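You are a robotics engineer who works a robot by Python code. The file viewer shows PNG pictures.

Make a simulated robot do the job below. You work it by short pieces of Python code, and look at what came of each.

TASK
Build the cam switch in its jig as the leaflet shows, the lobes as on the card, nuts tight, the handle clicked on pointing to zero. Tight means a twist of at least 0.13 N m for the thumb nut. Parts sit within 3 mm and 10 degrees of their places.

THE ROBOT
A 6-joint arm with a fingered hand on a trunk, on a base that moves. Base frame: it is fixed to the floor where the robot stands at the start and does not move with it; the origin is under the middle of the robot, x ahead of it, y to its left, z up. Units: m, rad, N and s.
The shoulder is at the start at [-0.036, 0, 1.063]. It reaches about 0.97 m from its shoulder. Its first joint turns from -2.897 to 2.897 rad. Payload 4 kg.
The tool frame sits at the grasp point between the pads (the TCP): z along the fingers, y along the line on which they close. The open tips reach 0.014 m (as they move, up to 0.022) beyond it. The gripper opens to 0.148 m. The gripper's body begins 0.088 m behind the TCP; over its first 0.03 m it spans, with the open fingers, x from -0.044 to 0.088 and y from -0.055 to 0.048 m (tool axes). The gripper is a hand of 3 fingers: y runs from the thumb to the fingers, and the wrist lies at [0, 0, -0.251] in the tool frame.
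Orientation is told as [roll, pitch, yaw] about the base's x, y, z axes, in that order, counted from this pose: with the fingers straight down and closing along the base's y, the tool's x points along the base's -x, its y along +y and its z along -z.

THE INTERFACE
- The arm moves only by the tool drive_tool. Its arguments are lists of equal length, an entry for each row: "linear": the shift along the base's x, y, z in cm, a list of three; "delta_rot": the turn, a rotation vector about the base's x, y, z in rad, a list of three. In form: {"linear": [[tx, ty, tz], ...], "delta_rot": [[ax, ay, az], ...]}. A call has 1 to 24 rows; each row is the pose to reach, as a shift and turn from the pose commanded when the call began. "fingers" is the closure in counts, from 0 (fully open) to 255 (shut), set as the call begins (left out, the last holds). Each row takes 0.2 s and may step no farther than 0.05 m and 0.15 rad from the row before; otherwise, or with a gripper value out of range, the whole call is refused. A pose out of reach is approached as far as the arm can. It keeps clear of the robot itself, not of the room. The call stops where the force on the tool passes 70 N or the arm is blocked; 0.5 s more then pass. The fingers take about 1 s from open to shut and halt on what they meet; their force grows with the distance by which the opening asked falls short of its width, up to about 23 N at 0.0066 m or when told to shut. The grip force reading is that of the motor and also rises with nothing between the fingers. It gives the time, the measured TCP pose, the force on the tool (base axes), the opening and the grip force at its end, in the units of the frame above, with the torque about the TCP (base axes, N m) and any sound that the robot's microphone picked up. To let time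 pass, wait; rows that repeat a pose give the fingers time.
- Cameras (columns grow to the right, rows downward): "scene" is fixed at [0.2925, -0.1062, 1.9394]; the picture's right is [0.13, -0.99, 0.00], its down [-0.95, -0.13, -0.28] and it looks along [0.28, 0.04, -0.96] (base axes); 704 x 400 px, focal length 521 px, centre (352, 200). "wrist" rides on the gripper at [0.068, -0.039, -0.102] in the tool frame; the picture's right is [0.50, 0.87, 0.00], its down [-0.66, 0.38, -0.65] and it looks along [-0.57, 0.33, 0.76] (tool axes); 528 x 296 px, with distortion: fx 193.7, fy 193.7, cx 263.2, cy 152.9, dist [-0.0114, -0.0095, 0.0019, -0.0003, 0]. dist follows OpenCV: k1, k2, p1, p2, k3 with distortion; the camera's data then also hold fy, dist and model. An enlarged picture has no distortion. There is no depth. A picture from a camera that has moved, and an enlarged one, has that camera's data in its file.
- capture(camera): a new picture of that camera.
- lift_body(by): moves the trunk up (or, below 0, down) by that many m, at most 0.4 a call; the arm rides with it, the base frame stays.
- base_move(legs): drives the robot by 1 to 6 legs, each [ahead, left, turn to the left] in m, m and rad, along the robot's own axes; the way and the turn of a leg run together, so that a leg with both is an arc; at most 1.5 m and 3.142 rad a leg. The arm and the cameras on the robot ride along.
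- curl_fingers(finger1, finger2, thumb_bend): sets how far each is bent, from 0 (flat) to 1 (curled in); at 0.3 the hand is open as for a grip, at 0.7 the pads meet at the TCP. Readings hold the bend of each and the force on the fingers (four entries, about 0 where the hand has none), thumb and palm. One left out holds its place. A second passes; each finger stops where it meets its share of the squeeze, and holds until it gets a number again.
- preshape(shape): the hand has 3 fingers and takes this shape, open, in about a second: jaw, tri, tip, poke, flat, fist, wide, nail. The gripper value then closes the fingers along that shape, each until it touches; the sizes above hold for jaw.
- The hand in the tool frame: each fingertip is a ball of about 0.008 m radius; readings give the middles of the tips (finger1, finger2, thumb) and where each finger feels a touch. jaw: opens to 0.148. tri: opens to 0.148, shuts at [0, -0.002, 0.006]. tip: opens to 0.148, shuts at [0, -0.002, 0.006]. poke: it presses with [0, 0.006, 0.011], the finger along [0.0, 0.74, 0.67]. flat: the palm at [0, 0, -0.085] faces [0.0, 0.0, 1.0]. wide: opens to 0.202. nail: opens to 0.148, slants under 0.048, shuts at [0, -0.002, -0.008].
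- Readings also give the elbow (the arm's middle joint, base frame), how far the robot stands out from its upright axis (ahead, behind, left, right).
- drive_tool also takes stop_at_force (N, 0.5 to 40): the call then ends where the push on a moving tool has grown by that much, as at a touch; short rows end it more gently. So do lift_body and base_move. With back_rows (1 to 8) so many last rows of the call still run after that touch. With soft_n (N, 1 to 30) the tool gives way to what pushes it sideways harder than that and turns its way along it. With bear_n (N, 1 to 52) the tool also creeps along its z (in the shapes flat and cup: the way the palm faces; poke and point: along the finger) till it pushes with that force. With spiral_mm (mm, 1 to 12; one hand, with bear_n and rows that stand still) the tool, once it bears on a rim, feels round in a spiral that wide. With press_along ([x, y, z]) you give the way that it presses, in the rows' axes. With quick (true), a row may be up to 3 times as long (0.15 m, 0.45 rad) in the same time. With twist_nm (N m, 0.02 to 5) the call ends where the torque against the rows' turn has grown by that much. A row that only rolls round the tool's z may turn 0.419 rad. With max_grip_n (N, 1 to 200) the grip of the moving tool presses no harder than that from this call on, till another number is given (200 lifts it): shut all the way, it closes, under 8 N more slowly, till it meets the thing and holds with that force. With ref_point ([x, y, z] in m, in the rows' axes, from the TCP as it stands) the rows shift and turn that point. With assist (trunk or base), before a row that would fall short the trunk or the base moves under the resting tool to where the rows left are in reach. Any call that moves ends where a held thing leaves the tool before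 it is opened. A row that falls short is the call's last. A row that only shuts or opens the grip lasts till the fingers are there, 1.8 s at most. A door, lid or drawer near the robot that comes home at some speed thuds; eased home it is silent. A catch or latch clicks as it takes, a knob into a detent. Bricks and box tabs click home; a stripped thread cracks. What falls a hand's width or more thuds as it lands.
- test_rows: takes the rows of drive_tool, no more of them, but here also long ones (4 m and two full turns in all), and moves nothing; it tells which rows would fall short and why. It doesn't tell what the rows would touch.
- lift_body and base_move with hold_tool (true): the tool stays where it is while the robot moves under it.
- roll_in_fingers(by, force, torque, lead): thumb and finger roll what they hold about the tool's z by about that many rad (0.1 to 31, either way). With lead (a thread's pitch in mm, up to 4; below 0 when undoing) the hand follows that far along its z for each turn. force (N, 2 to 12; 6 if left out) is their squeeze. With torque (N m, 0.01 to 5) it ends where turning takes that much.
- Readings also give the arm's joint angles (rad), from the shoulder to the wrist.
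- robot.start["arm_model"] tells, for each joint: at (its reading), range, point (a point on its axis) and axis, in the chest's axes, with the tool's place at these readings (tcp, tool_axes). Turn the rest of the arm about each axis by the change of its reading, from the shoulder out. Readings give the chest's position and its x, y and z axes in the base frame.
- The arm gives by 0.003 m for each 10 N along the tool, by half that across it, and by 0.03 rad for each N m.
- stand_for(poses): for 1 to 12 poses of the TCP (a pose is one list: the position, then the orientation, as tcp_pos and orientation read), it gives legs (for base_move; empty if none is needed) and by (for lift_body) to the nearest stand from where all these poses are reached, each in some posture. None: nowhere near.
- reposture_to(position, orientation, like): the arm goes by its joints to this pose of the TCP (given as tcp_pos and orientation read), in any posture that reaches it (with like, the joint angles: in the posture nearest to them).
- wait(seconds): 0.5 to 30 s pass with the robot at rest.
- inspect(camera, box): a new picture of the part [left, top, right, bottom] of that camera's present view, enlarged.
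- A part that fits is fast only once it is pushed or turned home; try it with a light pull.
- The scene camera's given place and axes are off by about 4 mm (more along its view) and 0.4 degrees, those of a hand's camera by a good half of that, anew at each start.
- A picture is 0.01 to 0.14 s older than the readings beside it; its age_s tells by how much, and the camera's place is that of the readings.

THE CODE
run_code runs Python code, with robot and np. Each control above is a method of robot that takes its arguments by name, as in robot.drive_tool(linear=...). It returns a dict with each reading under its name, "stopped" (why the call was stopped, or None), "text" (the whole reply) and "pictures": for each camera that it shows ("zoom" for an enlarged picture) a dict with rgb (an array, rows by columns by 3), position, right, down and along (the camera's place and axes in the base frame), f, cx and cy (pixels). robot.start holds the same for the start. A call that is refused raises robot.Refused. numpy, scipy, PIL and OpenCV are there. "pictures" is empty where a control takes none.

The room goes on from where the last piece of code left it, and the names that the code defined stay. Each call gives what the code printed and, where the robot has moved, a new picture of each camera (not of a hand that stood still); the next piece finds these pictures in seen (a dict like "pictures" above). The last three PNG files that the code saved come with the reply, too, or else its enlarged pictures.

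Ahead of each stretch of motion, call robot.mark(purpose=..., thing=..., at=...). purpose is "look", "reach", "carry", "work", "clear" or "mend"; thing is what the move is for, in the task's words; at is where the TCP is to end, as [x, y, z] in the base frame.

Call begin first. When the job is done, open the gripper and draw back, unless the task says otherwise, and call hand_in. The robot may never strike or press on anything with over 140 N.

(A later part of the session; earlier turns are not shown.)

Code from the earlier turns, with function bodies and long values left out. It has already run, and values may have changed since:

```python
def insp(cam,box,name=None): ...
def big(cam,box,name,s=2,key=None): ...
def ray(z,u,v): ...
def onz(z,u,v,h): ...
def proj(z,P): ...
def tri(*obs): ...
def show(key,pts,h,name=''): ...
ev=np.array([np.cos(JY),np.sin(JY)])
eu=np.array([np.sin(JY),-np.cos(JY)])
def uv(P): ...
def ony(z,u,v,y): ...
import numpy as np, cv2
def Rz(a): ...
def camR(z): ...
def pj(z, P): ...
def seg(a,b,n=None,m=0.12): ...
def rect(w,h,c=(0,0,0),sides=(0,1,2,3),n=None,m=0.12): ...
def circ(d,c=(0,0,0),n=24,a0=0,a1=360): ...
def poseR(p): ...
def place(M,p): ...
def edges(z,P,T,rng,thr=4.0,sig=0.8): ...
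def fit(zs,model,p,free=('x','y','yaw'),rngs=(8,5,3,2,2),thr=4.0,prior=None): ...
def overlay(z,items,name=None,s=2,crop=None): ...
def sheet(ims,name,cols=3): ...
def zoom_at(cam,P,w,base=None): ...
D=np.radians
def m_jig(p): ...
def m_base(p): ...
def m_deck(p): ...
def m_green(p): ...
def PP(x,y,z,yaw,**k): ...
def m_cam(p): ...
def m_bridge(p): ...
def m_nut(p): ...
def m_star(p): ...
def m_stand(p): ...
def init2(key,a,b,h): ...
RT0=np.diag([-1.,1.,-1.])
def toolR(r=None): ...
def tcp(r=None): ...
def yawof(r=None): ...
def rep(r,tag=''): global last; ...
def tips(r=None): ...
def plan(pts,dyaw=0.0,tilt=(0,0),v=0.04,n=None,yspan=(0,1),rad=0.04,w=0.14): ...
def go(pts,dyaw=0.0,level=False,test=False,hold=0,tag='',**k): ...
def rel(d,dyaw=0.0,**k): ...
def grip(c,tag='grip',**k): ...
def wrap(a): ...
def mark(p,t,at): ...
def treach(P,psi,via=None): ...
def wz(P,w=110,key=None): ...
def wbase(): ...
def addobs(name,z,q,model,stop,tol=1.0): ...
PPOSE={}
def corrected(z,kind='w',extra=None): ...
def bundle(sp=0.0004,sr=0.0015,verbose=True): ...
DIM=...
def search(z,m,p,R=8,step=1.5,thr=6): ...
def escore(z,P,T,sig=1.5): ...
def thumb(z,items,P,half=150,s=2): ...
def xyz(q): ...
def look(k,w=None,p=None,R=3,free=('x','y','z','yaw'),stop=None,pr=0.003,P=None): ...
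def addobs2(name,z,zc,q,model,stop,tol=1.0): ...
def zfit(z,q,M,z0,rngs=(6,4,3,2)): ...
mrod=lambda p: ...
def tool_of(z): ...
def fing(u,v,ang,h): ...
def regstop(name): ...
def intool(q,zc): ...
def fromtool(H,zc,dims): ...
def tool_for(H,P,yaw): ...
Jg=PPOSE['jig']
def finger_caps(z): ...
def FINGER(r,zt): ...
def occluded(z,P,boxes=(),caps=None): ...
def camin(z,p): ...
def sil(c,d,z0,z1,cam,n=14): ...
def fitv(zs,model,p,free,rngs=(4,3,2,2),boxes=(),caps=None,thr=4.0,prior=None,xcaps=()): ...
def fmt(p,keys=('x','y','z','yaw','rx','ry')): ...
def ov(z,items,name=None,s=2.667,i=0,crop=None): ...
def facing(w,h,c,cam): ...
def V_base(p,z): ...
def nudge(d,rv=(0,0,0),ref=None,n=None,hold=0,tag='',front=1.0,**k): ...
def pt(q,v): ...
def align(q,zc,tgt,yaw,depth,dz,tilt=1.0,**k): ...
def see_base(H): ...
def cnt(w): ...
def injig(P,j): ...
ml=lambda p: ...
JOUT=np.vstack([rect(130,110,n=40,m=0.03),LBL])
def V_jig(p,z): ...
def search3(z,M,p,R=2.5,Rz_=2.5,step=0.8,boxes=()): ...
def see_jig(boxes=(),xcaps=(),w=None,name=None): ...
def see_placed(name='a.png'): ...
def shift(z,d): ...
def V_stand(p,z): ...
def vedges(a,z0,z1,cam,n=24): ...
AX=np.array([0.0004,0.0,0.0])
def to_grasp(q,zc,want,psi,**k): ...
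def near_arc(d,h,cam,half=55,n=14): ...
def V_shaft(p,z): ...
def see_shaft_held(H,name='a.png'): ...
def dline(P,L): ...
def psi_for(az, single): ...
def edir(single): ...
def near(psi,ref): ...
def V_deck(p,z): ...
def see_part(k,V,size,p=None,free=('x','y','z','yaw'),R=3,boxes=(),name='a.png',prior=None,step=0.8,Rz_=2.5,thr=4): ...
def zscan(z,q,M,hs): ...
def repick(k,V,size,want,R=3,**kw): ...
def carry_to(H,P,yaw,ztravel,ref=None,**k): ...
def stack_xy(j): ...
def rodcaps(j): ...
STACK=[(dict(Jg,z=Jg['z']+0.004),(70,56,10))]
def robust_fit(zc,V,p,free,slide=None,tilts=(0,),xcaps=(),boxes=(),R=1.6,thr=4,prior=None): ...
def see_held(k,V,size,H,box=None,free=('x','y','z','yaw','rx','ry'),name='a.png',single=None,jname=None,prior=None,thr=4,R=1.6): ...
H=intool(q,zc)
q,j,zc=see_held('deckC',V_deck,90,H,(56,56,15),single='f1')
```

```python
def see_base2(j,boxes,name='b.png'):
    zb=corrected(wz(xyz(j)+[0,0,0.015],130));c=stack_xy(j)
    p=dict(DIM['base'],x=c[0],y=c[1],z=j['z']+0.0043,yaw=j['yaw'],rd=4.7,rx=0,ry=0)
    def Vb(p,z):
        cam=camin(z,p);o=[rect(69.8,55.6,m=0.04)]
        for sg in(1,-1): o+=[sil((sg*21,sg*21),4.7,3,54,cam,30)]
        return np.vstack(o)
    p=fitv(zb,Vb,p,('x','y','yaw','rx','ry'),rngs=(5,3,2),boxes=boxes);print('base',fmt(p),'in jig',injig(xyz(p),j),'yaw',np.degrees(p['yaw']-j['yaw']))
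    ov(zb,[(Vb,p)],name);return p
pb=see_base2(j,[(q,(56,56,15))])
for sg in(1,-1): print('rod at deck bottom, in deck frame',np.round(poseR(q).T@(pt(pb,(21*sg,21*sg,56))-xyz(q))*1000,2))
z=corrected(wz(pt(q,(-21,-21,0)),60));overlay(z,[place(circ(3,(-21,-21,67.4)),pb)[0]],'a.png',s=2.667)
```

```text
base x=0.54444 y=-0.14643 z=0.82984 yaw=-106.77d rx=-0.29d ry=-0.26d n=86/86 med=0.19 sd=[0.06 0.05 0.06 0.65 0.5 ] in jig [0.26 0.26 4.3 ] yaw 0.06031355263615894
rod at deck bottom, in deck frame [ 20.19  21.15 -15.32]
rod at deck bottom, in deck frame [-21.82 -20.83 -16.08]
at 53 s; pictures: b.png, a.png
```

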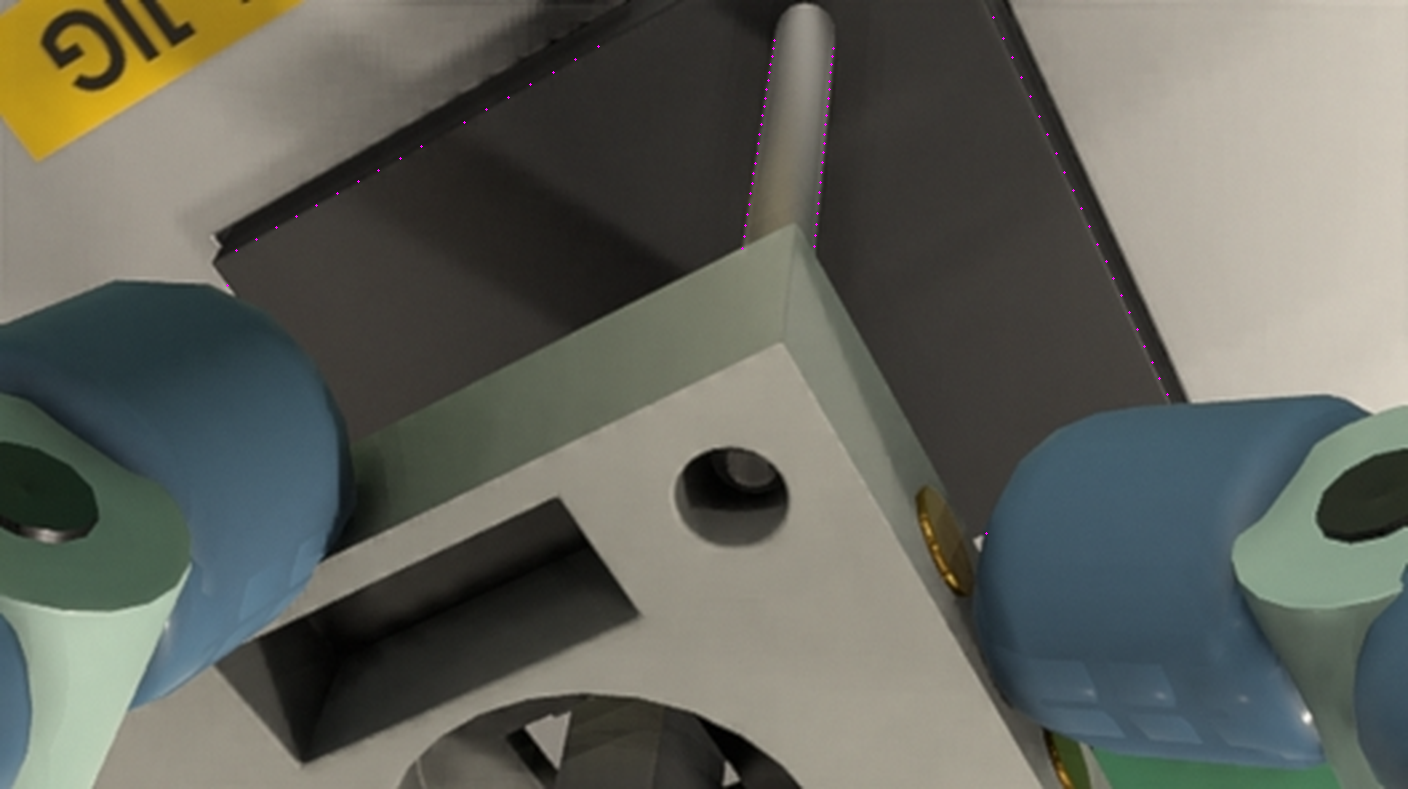

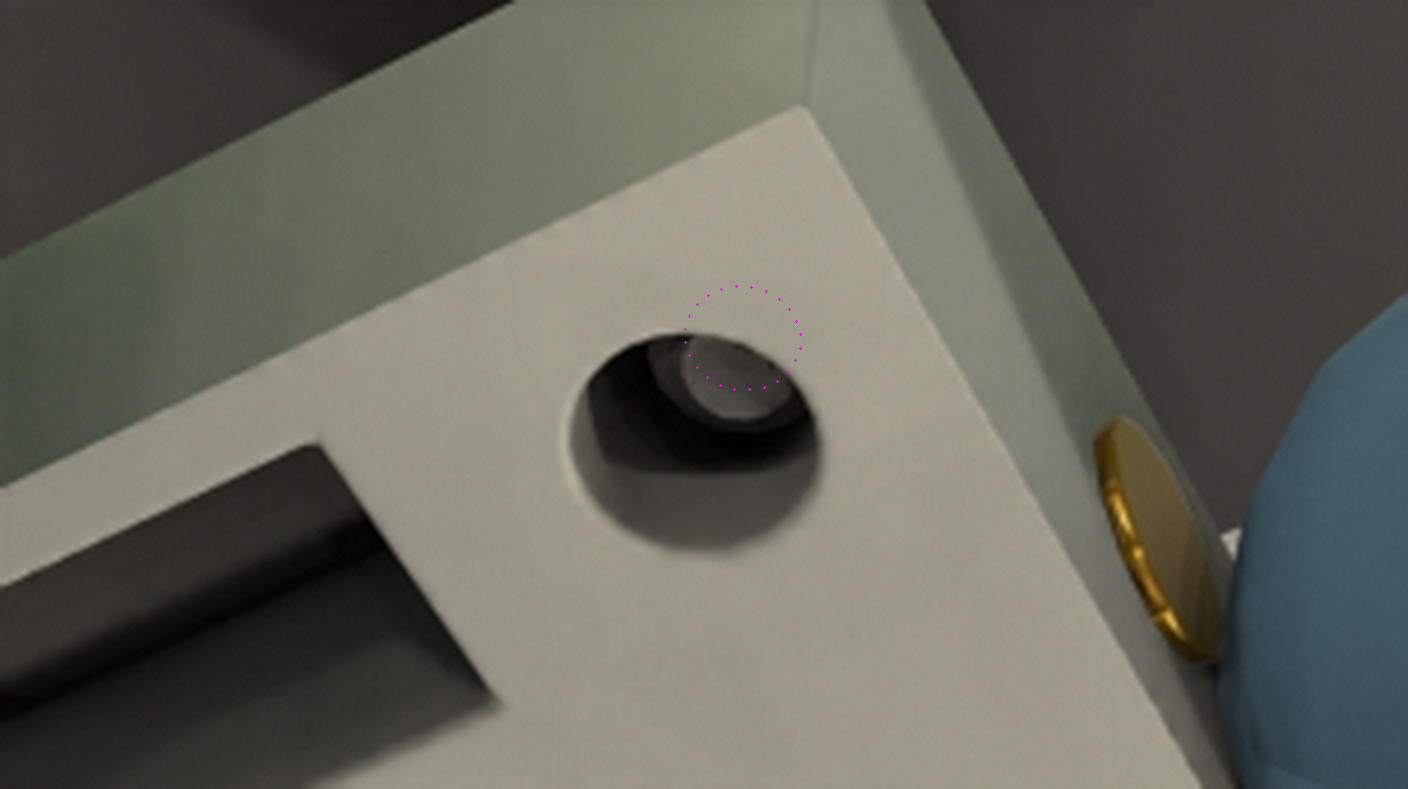

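```python
BASEOFF=np.array([0.3,0.25])
H=intool(q,zc)
d=-eu*0.0009+ev*0.0004
lin=[[d[0]*100,d[1]*100,0.03]]+[[d[0]*100,d[1]*100,-0.4*i] for i in range(1,16)]
rep(robot.drive_tool(linear=[[float(a) for a in l] for l in lin],delta_rot=[[0,0,0]]*len(lin),stop_at_force=4))
q,j,zc=see_held('deckC',V_deck,90,H,(56,56,15),single='f1');print(tips())
```

```text
t=56.6 stop: stopped in row 16: the force on the tool changed by as much as was asked; the commanded pose now lies on the row's line, as far along as the tool got | tcp [0.5476, -0.1329, 0.8449] ori(deg) [ -1.72  -2.52 -75.4 ] F [-0.3, 0.0, -0.1] M [0.05, -0.04, -0.02] | w 0.0543 gf 9.6 ff [1.9, 10.9, 0.0, 0.0, 10.9, 0.0] J7 0.051
   > touch: [[0.0136, 0.0094, 0.008], [-0.0302, 0.0144, 0.0049], [-0.0023, -0.0335, 0.0054]]
   > joints allow a turn about the tool's z of: [2.967, -2.967]
   > stopped in row 16: the force on the tool changed by as much as was asked; the commanded pose now lies on the row's line, as far along as the tool got
jig x=0.54376 y=-0.14643 z=0.82572 yaw=-106.79d n=183/189 med=0.16 sd=[0.03 0.05 0.1  0.05]
deckC x=0.54384 y=-0.14511 z=0.84533 yaw=-106.83d rx=-0.48d ry=0.03d n=167/169 med=0.09 sd=[0.08 0.1  0.15 0.07 0.18 0.11] tool [-10.27  -7.47  -0.09]
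  in jig [-1.29 -0.3  19.61] yaw -0.04
[[ 18.1  10.3   3.6]
 [-32.9  18.1   5.6]
 [  0.4 -36.8   4.3]]
at 57 s; pictures: scene, wrist, a.png
```

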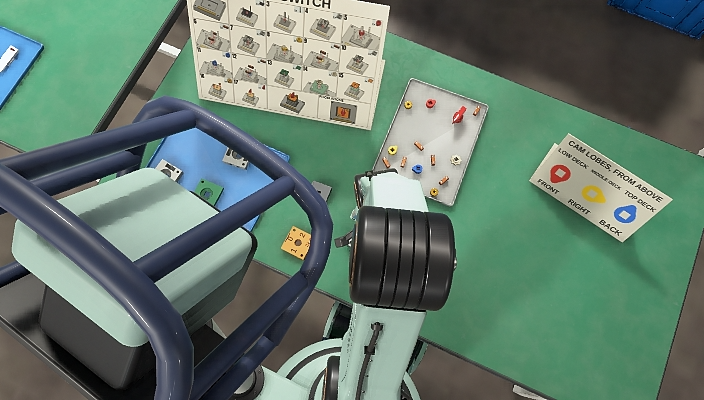

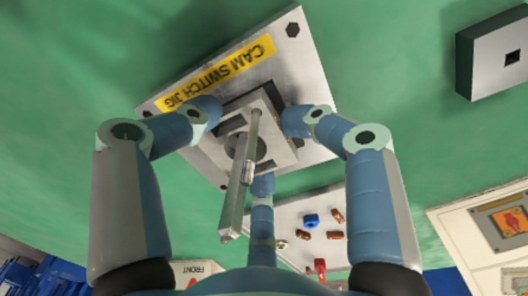

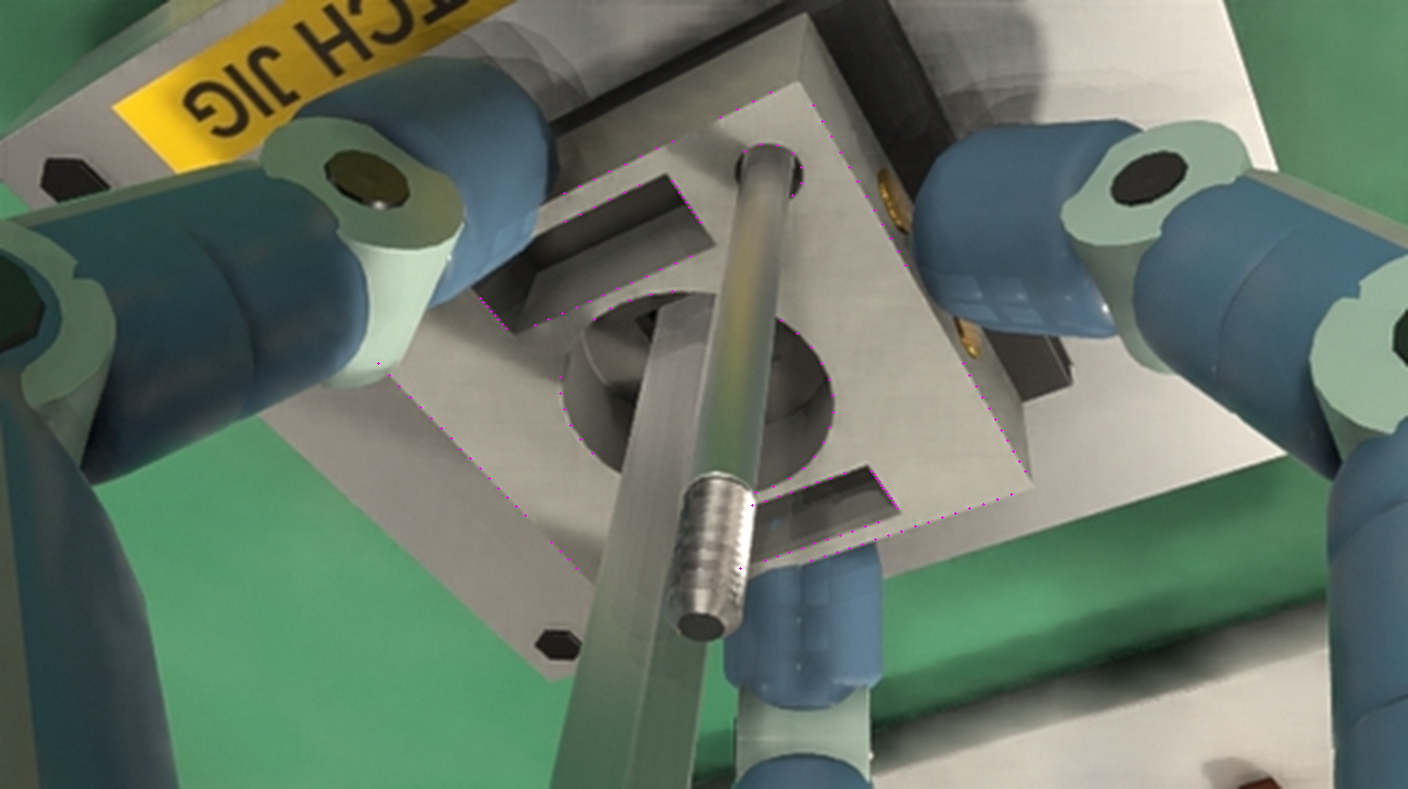

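```python
mark('clear','low deck',[0.546,-0.137,0.925])
grip(cnt(0.072),'open')
p0=tcp();go([[p0[0],p0[1]-0.002,0.922]],level=True,n=4)
STACK=[(dict(Jg,z=Jg['z']+0.0043),(70,56,10)),(dict(Jg,z=Jg['z']+0.0193),(56,56,15))]
def V_cam(p,z):
    return np.vstack([rect(8.7,8.7,n=10),circ(18.9,n=36,a0=50,a1=310),seg((13.9,-1.2,0),(13.9,1.2,0),3),seg((7.6,6.15,0),(12.6,3.3,0),5),seg((7.6,-6.15,0),(12.6,-3.3,0),5)])
qd,zd=see_part('deckC',V_deck,110,p=dict(DIM['deckC'],x=Jg['x'],y=Jg['y'],z=Jg['z']+0.0193,yaw=Jg['yaw']),free=('x','y','z','yaw','rx','ry'),name='b.png')
j,zJ=see_jig(STACK,rodcaps(Jg));print('deck in jig',injig(xyz(qd),j),np.degrees(qd['yaw']-j['yaw']))
q=PPOSE['red'];psi=near(psi_for(q['yaw']+D(-70),'thumb'),D(-39));want=np.array([0,0,0.0037])
T=xyz(q)-Rz(psi)@RT0@(want+AX);print(T,np.degrees(psi))
mark('reach','red cam',T)
p0=tcp();go([[p0[0]+0.03,p0[1]-0.005,0.93],[T[0]-0.03,T[1],0.90],T+[0,0,0.024]],dyaw=psi-yawof(),fingers=cnt(0.031),rad=0.06,yspan=(0,0.8),v=0.04)
q,zc=see_part('red',V_cam,40,step=0.5,R=2.5,prior={'z':0.002})
```

```text
open t=58.0 stop: None | tcp [0.5477, -0.1328, 0.845] ori(deg) [ -1.72  -2.52 -75.4 ] F [0.1, -0.3, -0.2] M [-0.04, 0.03, -0.03] | w 0.0723 gf 0.1 ff [0.0, 0.0, 0.0, 0.1, 0.0, 0.0] J7 0.052
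   > mean force: [-0.31, -0.14, -0.14]
   > joints allow a turn about the tool's z of: [2.967, -2.967]
 t=59.1 stop: None | tcp [0.5468, -0.1342, 0.9197] ori(deg) [  0.34  -0.29 -75.46] F [-0.5, 0.0, -0.3] M [-0.02, 0.01, 0.0] | w 0.0722 gf 0.0 ff [0.0, 0.0, 0.1, 0.1, 0.1, 0.1] J7 -0.152
   > joints allow a turn about the tool's z of: [3.142, -2.793]
deckC x=0.54340 y=-0.14471 z=0.84483 yaw=-106.46d rx=0.23d ry=0.01d n=224/237 med=0.10 sd=[0.06 0.07 0.2  0.07 0.27 0.16] | d [-0.01  2.45  1.14] tool [-9.66 -6.07 75.72]
jig x=0.54347 y=-0.14509 z=0.82536 yaw=-106.78d n=218/218 med=0.10 sd=[0.03 0.04 0.1  0.04]
deck in jig [-0.34 -0.18 19.47] 0.3170518504513266
[ 0.8782 -0.2189  0.8167] -38.95152789633021
 t=62.0 stop: None | tcp [0.8791, -0.2207, 0.8417] ori(deg) [  0.52   0.06 -38.62] F [0.7, 1.0, 0.3] M [0.03, -0.01, -0.02] | w 0.0302 gf 0.2 ff [0.1, 0.0, 0.1, 0.0, 0.1, 0.0] J7 -1.014
   > joints allow a turn about the tool's z of: [4.014, -1.92]
red x=0.87801 y=-0.21866 z=0.81368 yaw=-60.71d n=51/88 med=0.65 sd=[0.16 0.04 0.27 0.46] | d [0.15 0.03 0.7 ] tool [ 2.27  0.62 27.8 ]
at 62 s; pictures: scene, wrist, b.png, a.png
```

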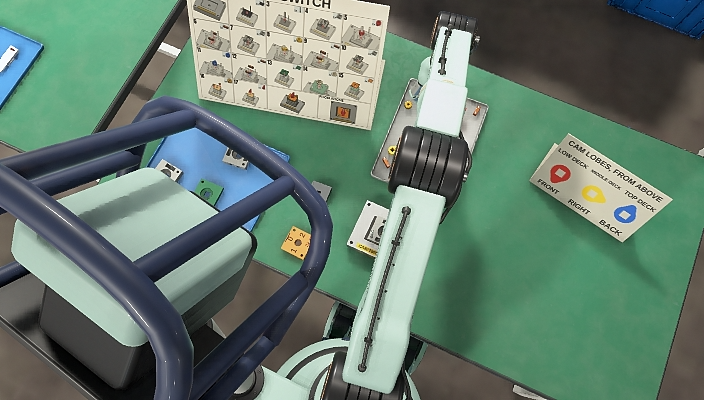

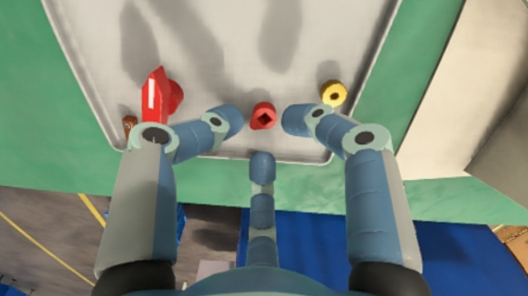

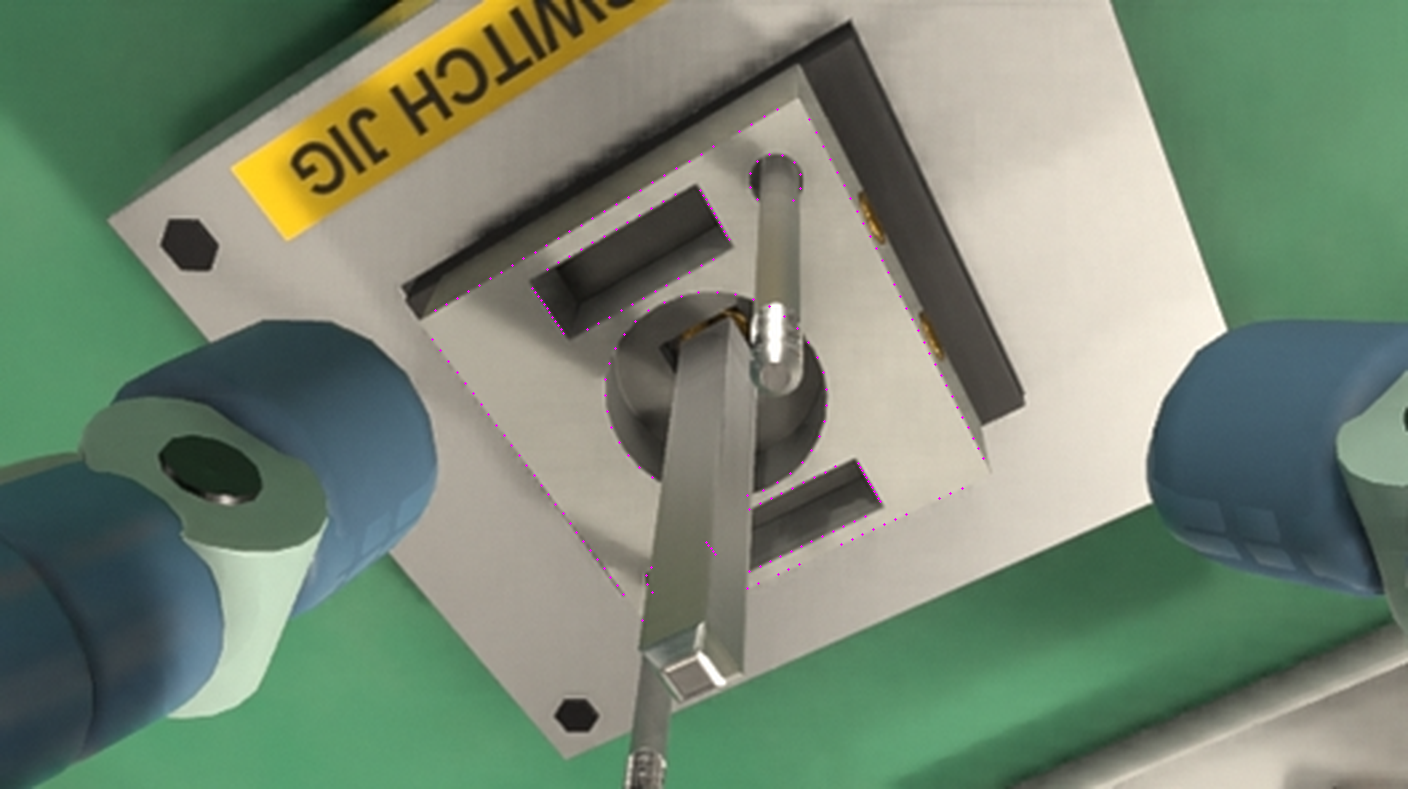

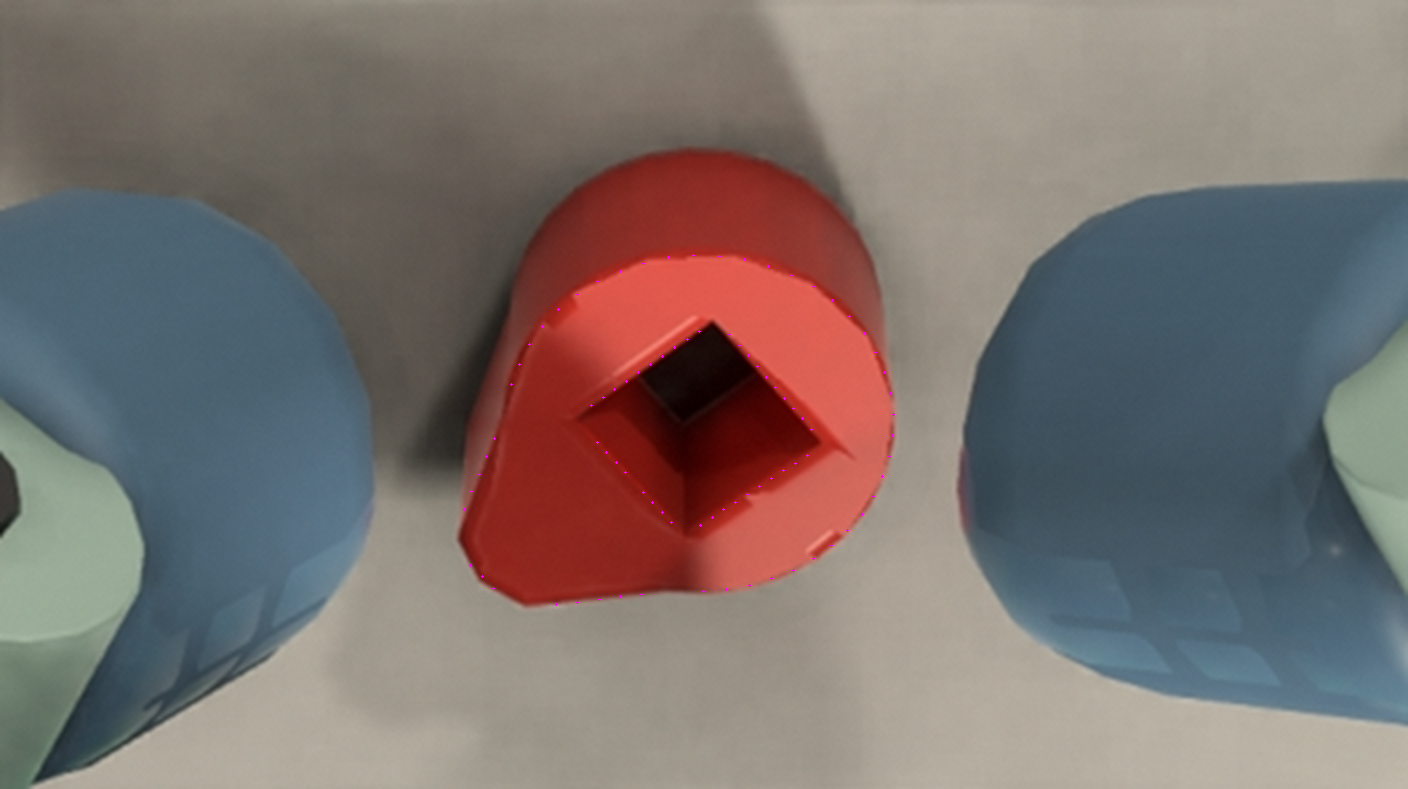

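```python
def grip(c,tag='grip',n=1,**k): return rep(robot.drive_tool(linear=[[0,0,0]]*n,delta_rot=[[0,0,0]]*n,fingers=int(round(c)),**k),tag)
DECKOFF={'low':np.array([-0.34,-0.18])}
want=np.array([0,0,0.0043]);q['yaw']=D(-60)
to_grasp(q,zc,want,near(psi_for(q['yaw']+D(-70),'thumb'),D(-39)),n=3,front=0.67)
grip(255,n=4,max_grip_n=8);print(tips())
q,zc=repick('red',V_cam,40,want,step=0.5,R=2.5,prior={'z':0.001})
```

```text
nudge mm [ -0.92   1.8  -23.5 ] deg [-0.31  0.33 -1.3 ]
 t=62.9 stop: None | tcp [0.878, -0.2186, 0.8189] ori(deg) [ -0.23  -0.06 -40.28] F [0.0, -0.5, 1.2] M [-0.02, 0.01, -0.01] | w 0.0304 gf 0.0 ff [0.3, 0.6, 0.0, 0.0, 0.4, 0.1] J7 -0.974
   > touch: [[0.0163, 0.0131, 0.0155], [-0.0169, 0.0144, 0.0152], [0.0014, -0.0251, 0.0155]]
   > joints allow a turn about the tool's z of: [3.84, -1.92]
grip t=64.2 stop: None | tcp [0.8778, -0.2183, 0.8184] ori(deg) [ -0.23  -0.06 -40.28] F [-0.3, 0.0, -0.2] M [0.01, 0.03, 0.01] | w 0.0168 gf 8.2 ff [7.1, 7.3, 0.0, 0.0, 7.2, 0.1] J7 -0.974
   > mean force: [0.15, -0.31, 1.56]
   > touch: [[0.0082, 0.0053, 0.0051], [-0.0087, 0.0056, 0.0045], [-0.0006, -0.0085, 0.0053]]
   > joints allow a turn about the tool's z of: [3.84, -1.92]
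[[ 12.1   7.8   5.3]
 [-12.9   7.5   4.4]
 [ -0.4 -14.    5.6]]
red x=0.87882 y=-0.21644 z=0.81459 yaw=-58.20d n=50/58 med=0.19 sd=[0.21 0.05 0.28 0.31] | d [ 1.08  0.55 -0.35] tool [-0.07  1.12  4.65]
at 64 s; pictures: scene, wrist, a.png
```

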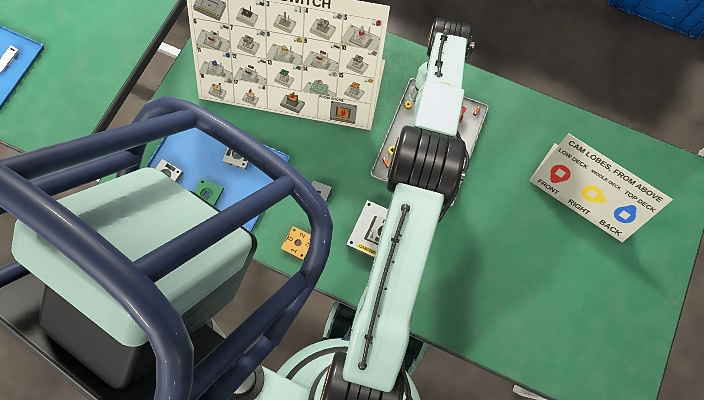

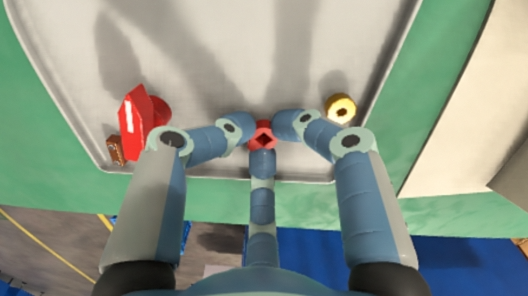

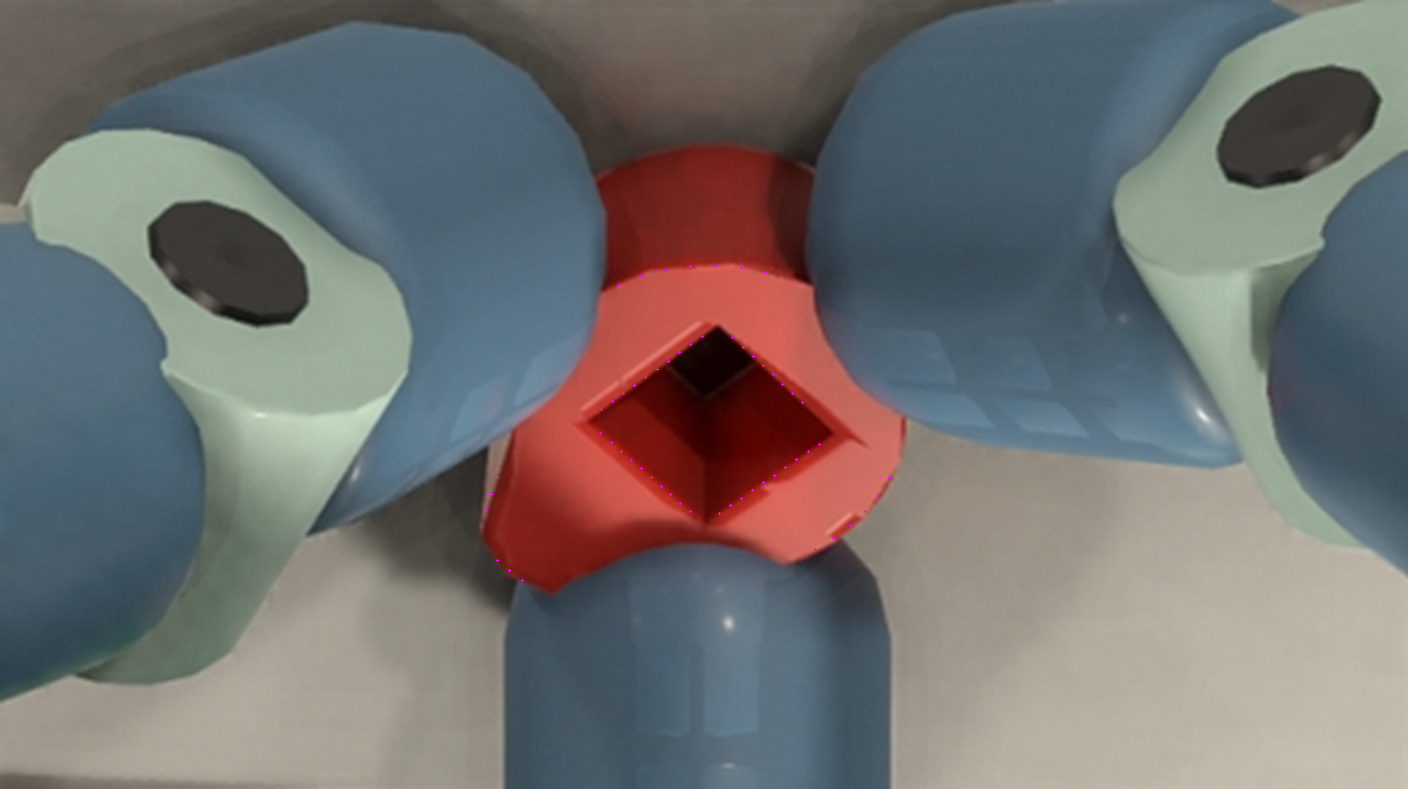

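```python
H=intool(q,zc)
mark('carry','red cam',[Jg['x'],Jg['y'],0.859])
carry_to(H,[Jg['x'],Jg['y'],Jg['z']+0.095],Jg['yaw']+D(270),0.935,ref=D(-177),yspan=(0.1,0.92))
print(tips())
q,j,zc=see_held('red',V_cam,40,H,(19,19,11),free=('x','y','z','yaw'),prior={'z':0.0005},jname='b.png')
```

```text
to [ 0.5435 -0.146   0.924 ] -178.8628837957456
 t=69.6 stop: None | tcp [0.543, -0.1444, 0.9239] ori(deg) [   0.06    0.   -178.71] F [-0.7, -0.9, -0.8] M [-0.01, 0.0, -0.02] | w 0.0168 gf 8.2 ff [6.6, 6.7, 0.0, 0.0, 6.4, 0.0] J7 1.599
   > touch: [[0.008, 0.0044, 0.0049], [-0.0084, 0.0052, 0.0058], [-0.0011, -0.0074, 0.0052]]
   > joints allow a turn about the tool's z of: [1.396, -4.538]
[[ 13.    8.2   5.2]
 [-13.4   7.9   4.6]
 [ -0.4 -14.    5.6]]
jig x=0.54576 y=-0.14642 z=0.82564 yaw=-107.01d n=142/145 med=0.07 sd=[0.04 0.04 0.15 0.05]
red x=0.54177 y=-0.14866 z=0.91595 yaw=162.91d rx=-0.28d ry=-0.09d n=38/47 med=0.15 sd=[0.24 0.15 0.38 0.41] tool [-2.64  2.78  8.68]
  in jig [ 3.3  -3.16 90.32] yaw -90.08
at 70 s; pictures: scene, wrist, b.png, a.png
```

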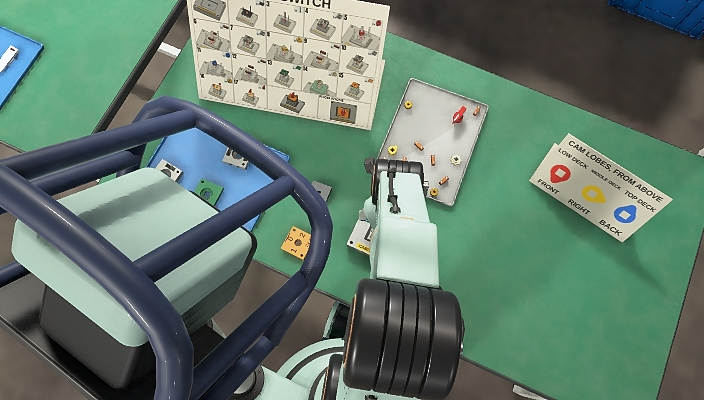

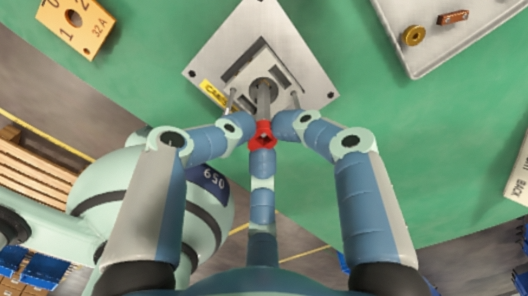

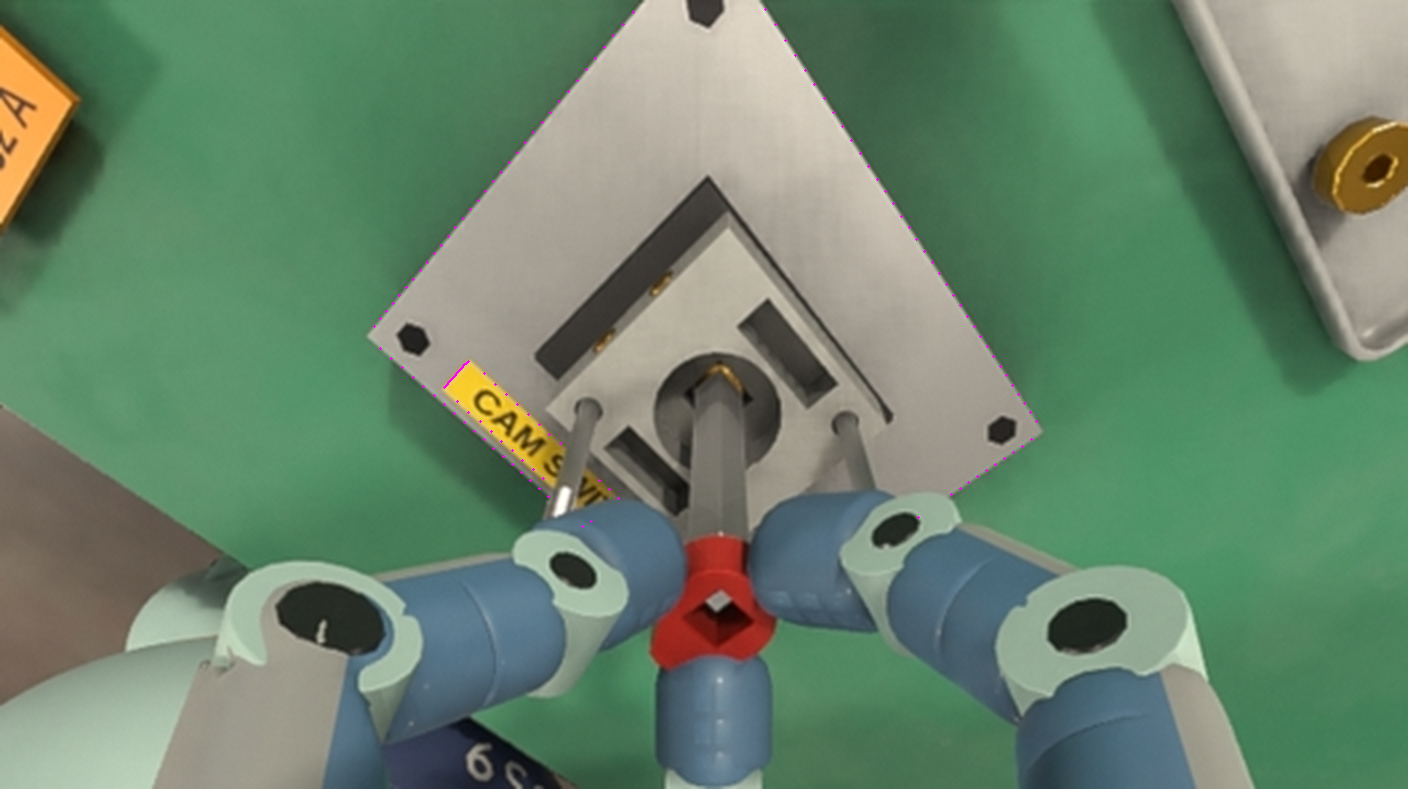

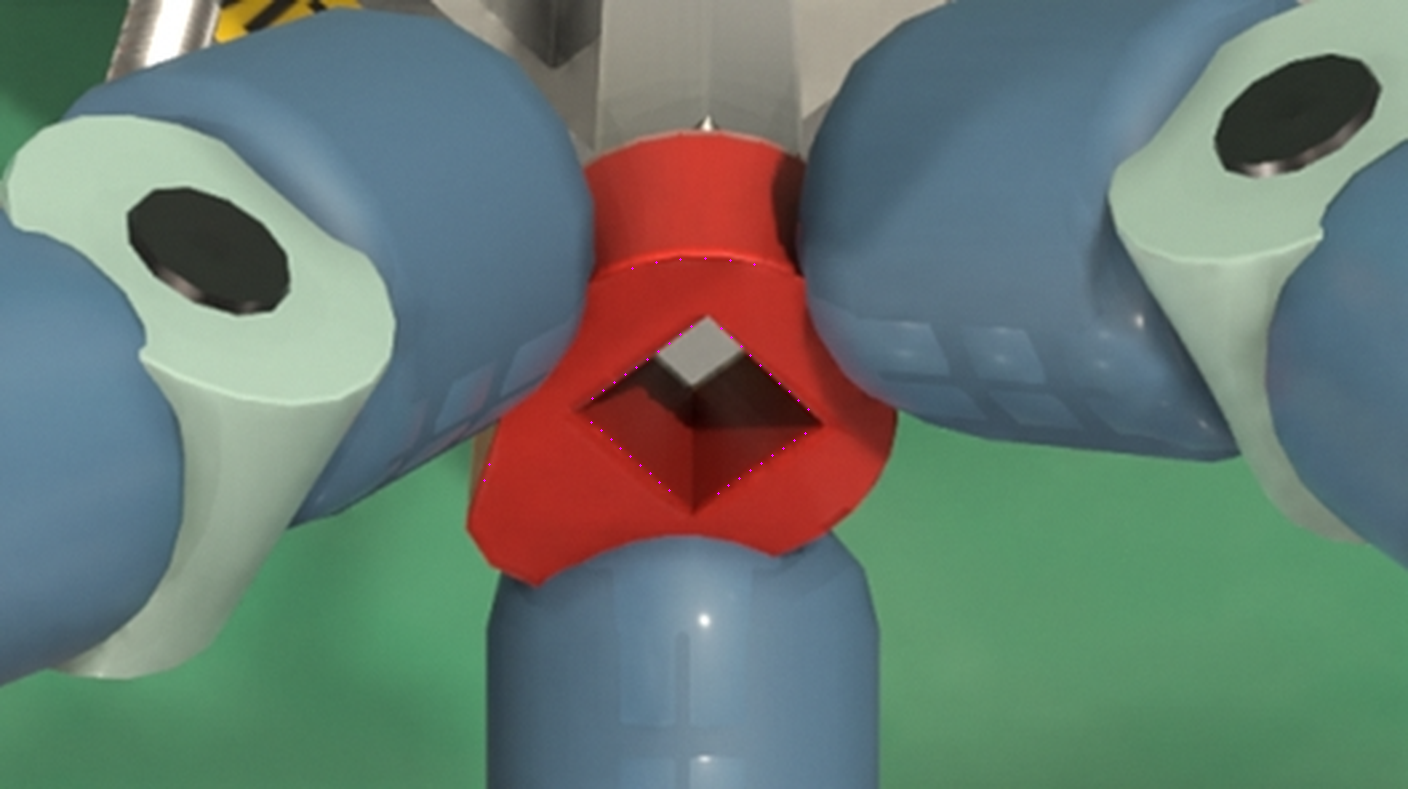

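```python
def see_small(k,V,H,size=40,name='a.png',R=1.5,free=('x','y','yaw'),thr=4,xcaps=True):
    b=corrected(wbase());p=fromtool(H,b,DIM.get(k,{}))
    zc=corrected(wz(xyz(p),88))
    q=search3(zc,V(p,zc),p,R=R,Rz_=0,step=0.3) if R else p
    q=fitv(zc,V,q,free,rngs=(5,3,2,2),thr=thr,xcaps=[c for c in rodcaps(Jg) if c[1][2]>p['z']+0.002] if xcaps else ())
    print(k,fmt(q),'tool',np.round(intool(q,zc)[0]*1000,2))
    if name: ov(zc,[(V,q)],name)
    return q,zc
q,zc=see_small('red',V_cam,H);print('in jig',injig(xyz(q),j),np.degrees(wrap(q['yaw']-j['yaw'])))
def V_shaftJ(p,z):
    cam=p['cam0']
    return np.vstack([vedges(7.9,-3,-p['len'],cam),rect(7.9,7.9,(0,0,0),n=8,sides=facing(8,8,(0,0),cam))])
def shaft_in(z,j,ztop=76.2,length=45,boxes=(),start=(0,0),free=('a','b','yaw'),name=None,topedge=True):
    """the shaft pivots in the jig's hole, 14 mm under the jig's top; a, b = where its chamfer's foot is, in the jig's frame"""
    cam=camin(z,j)
    def V(p,z):
        M=np.vstack([vedges(7.9,max(ztop-length,p.get('z0',0)),ztop-2,cam)]+([rect(7.9,7.9,(0,0,p['h']),n=8,sides=facing(8,8,(0,0),cam))] if topedge else []))
        R=Rz(p['t']/57.3);M=np.c_[M[:,:3]@R.T,M[:,3:]@R.T];f=(M[:,2]+14)/(ztop+14)
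        M[:,0]+=p['a']*f;M[:,1]+=p['b']*f;return M
    p=dict(j,a=start[0],b=start[1],t=0,h=ztop)
    p=fitv(z,V,p,('a','b','t'),rngs=(10,6,4,3,2),boxes=boxes,thr=2.5,prior={'a':2,'b':2,'t':3});print('shaft',fmt(p,('a','b','t')))
    if name: ov(z,[(V,p)],name)
    return p
jd=fitv(zd,V_jig,search3(zd,JOUT,Jg),('x','y','z','yaw'),rngs=(3,2,2),boxes=STACK)
shaft_in(zd,jd,name='b.png')
zm=corrected(wz(xyz(j)+[0,0,0.06],88));sp=shaft_in(zm,j,boxes=[(q,(19,19,11))],name='c.png',topedge=False)
```

```text
red x=0.54413 y=-0.14717 z=0.91998 yaw=162.75d rx=-0.28d ry=-0.09d n=38/51 med=0.27 sd=[0.02 0.02 0.38] tool [-0.25  1.35  4.65]
in jig [ 1.19 -1.33 94.34] -90.24168206725409
shaft a=1.21 b=1.82 t=0.82 n=61/75 med=0.43 sd=[0.08 0.1  1.16]
shaft a=-1.12 b=0.72 t=-1.34 n=51/57 med=0.27 sd=[0.23 0.2  0.37]
at 70 s; pictures: a.png, b.png, c.png
```

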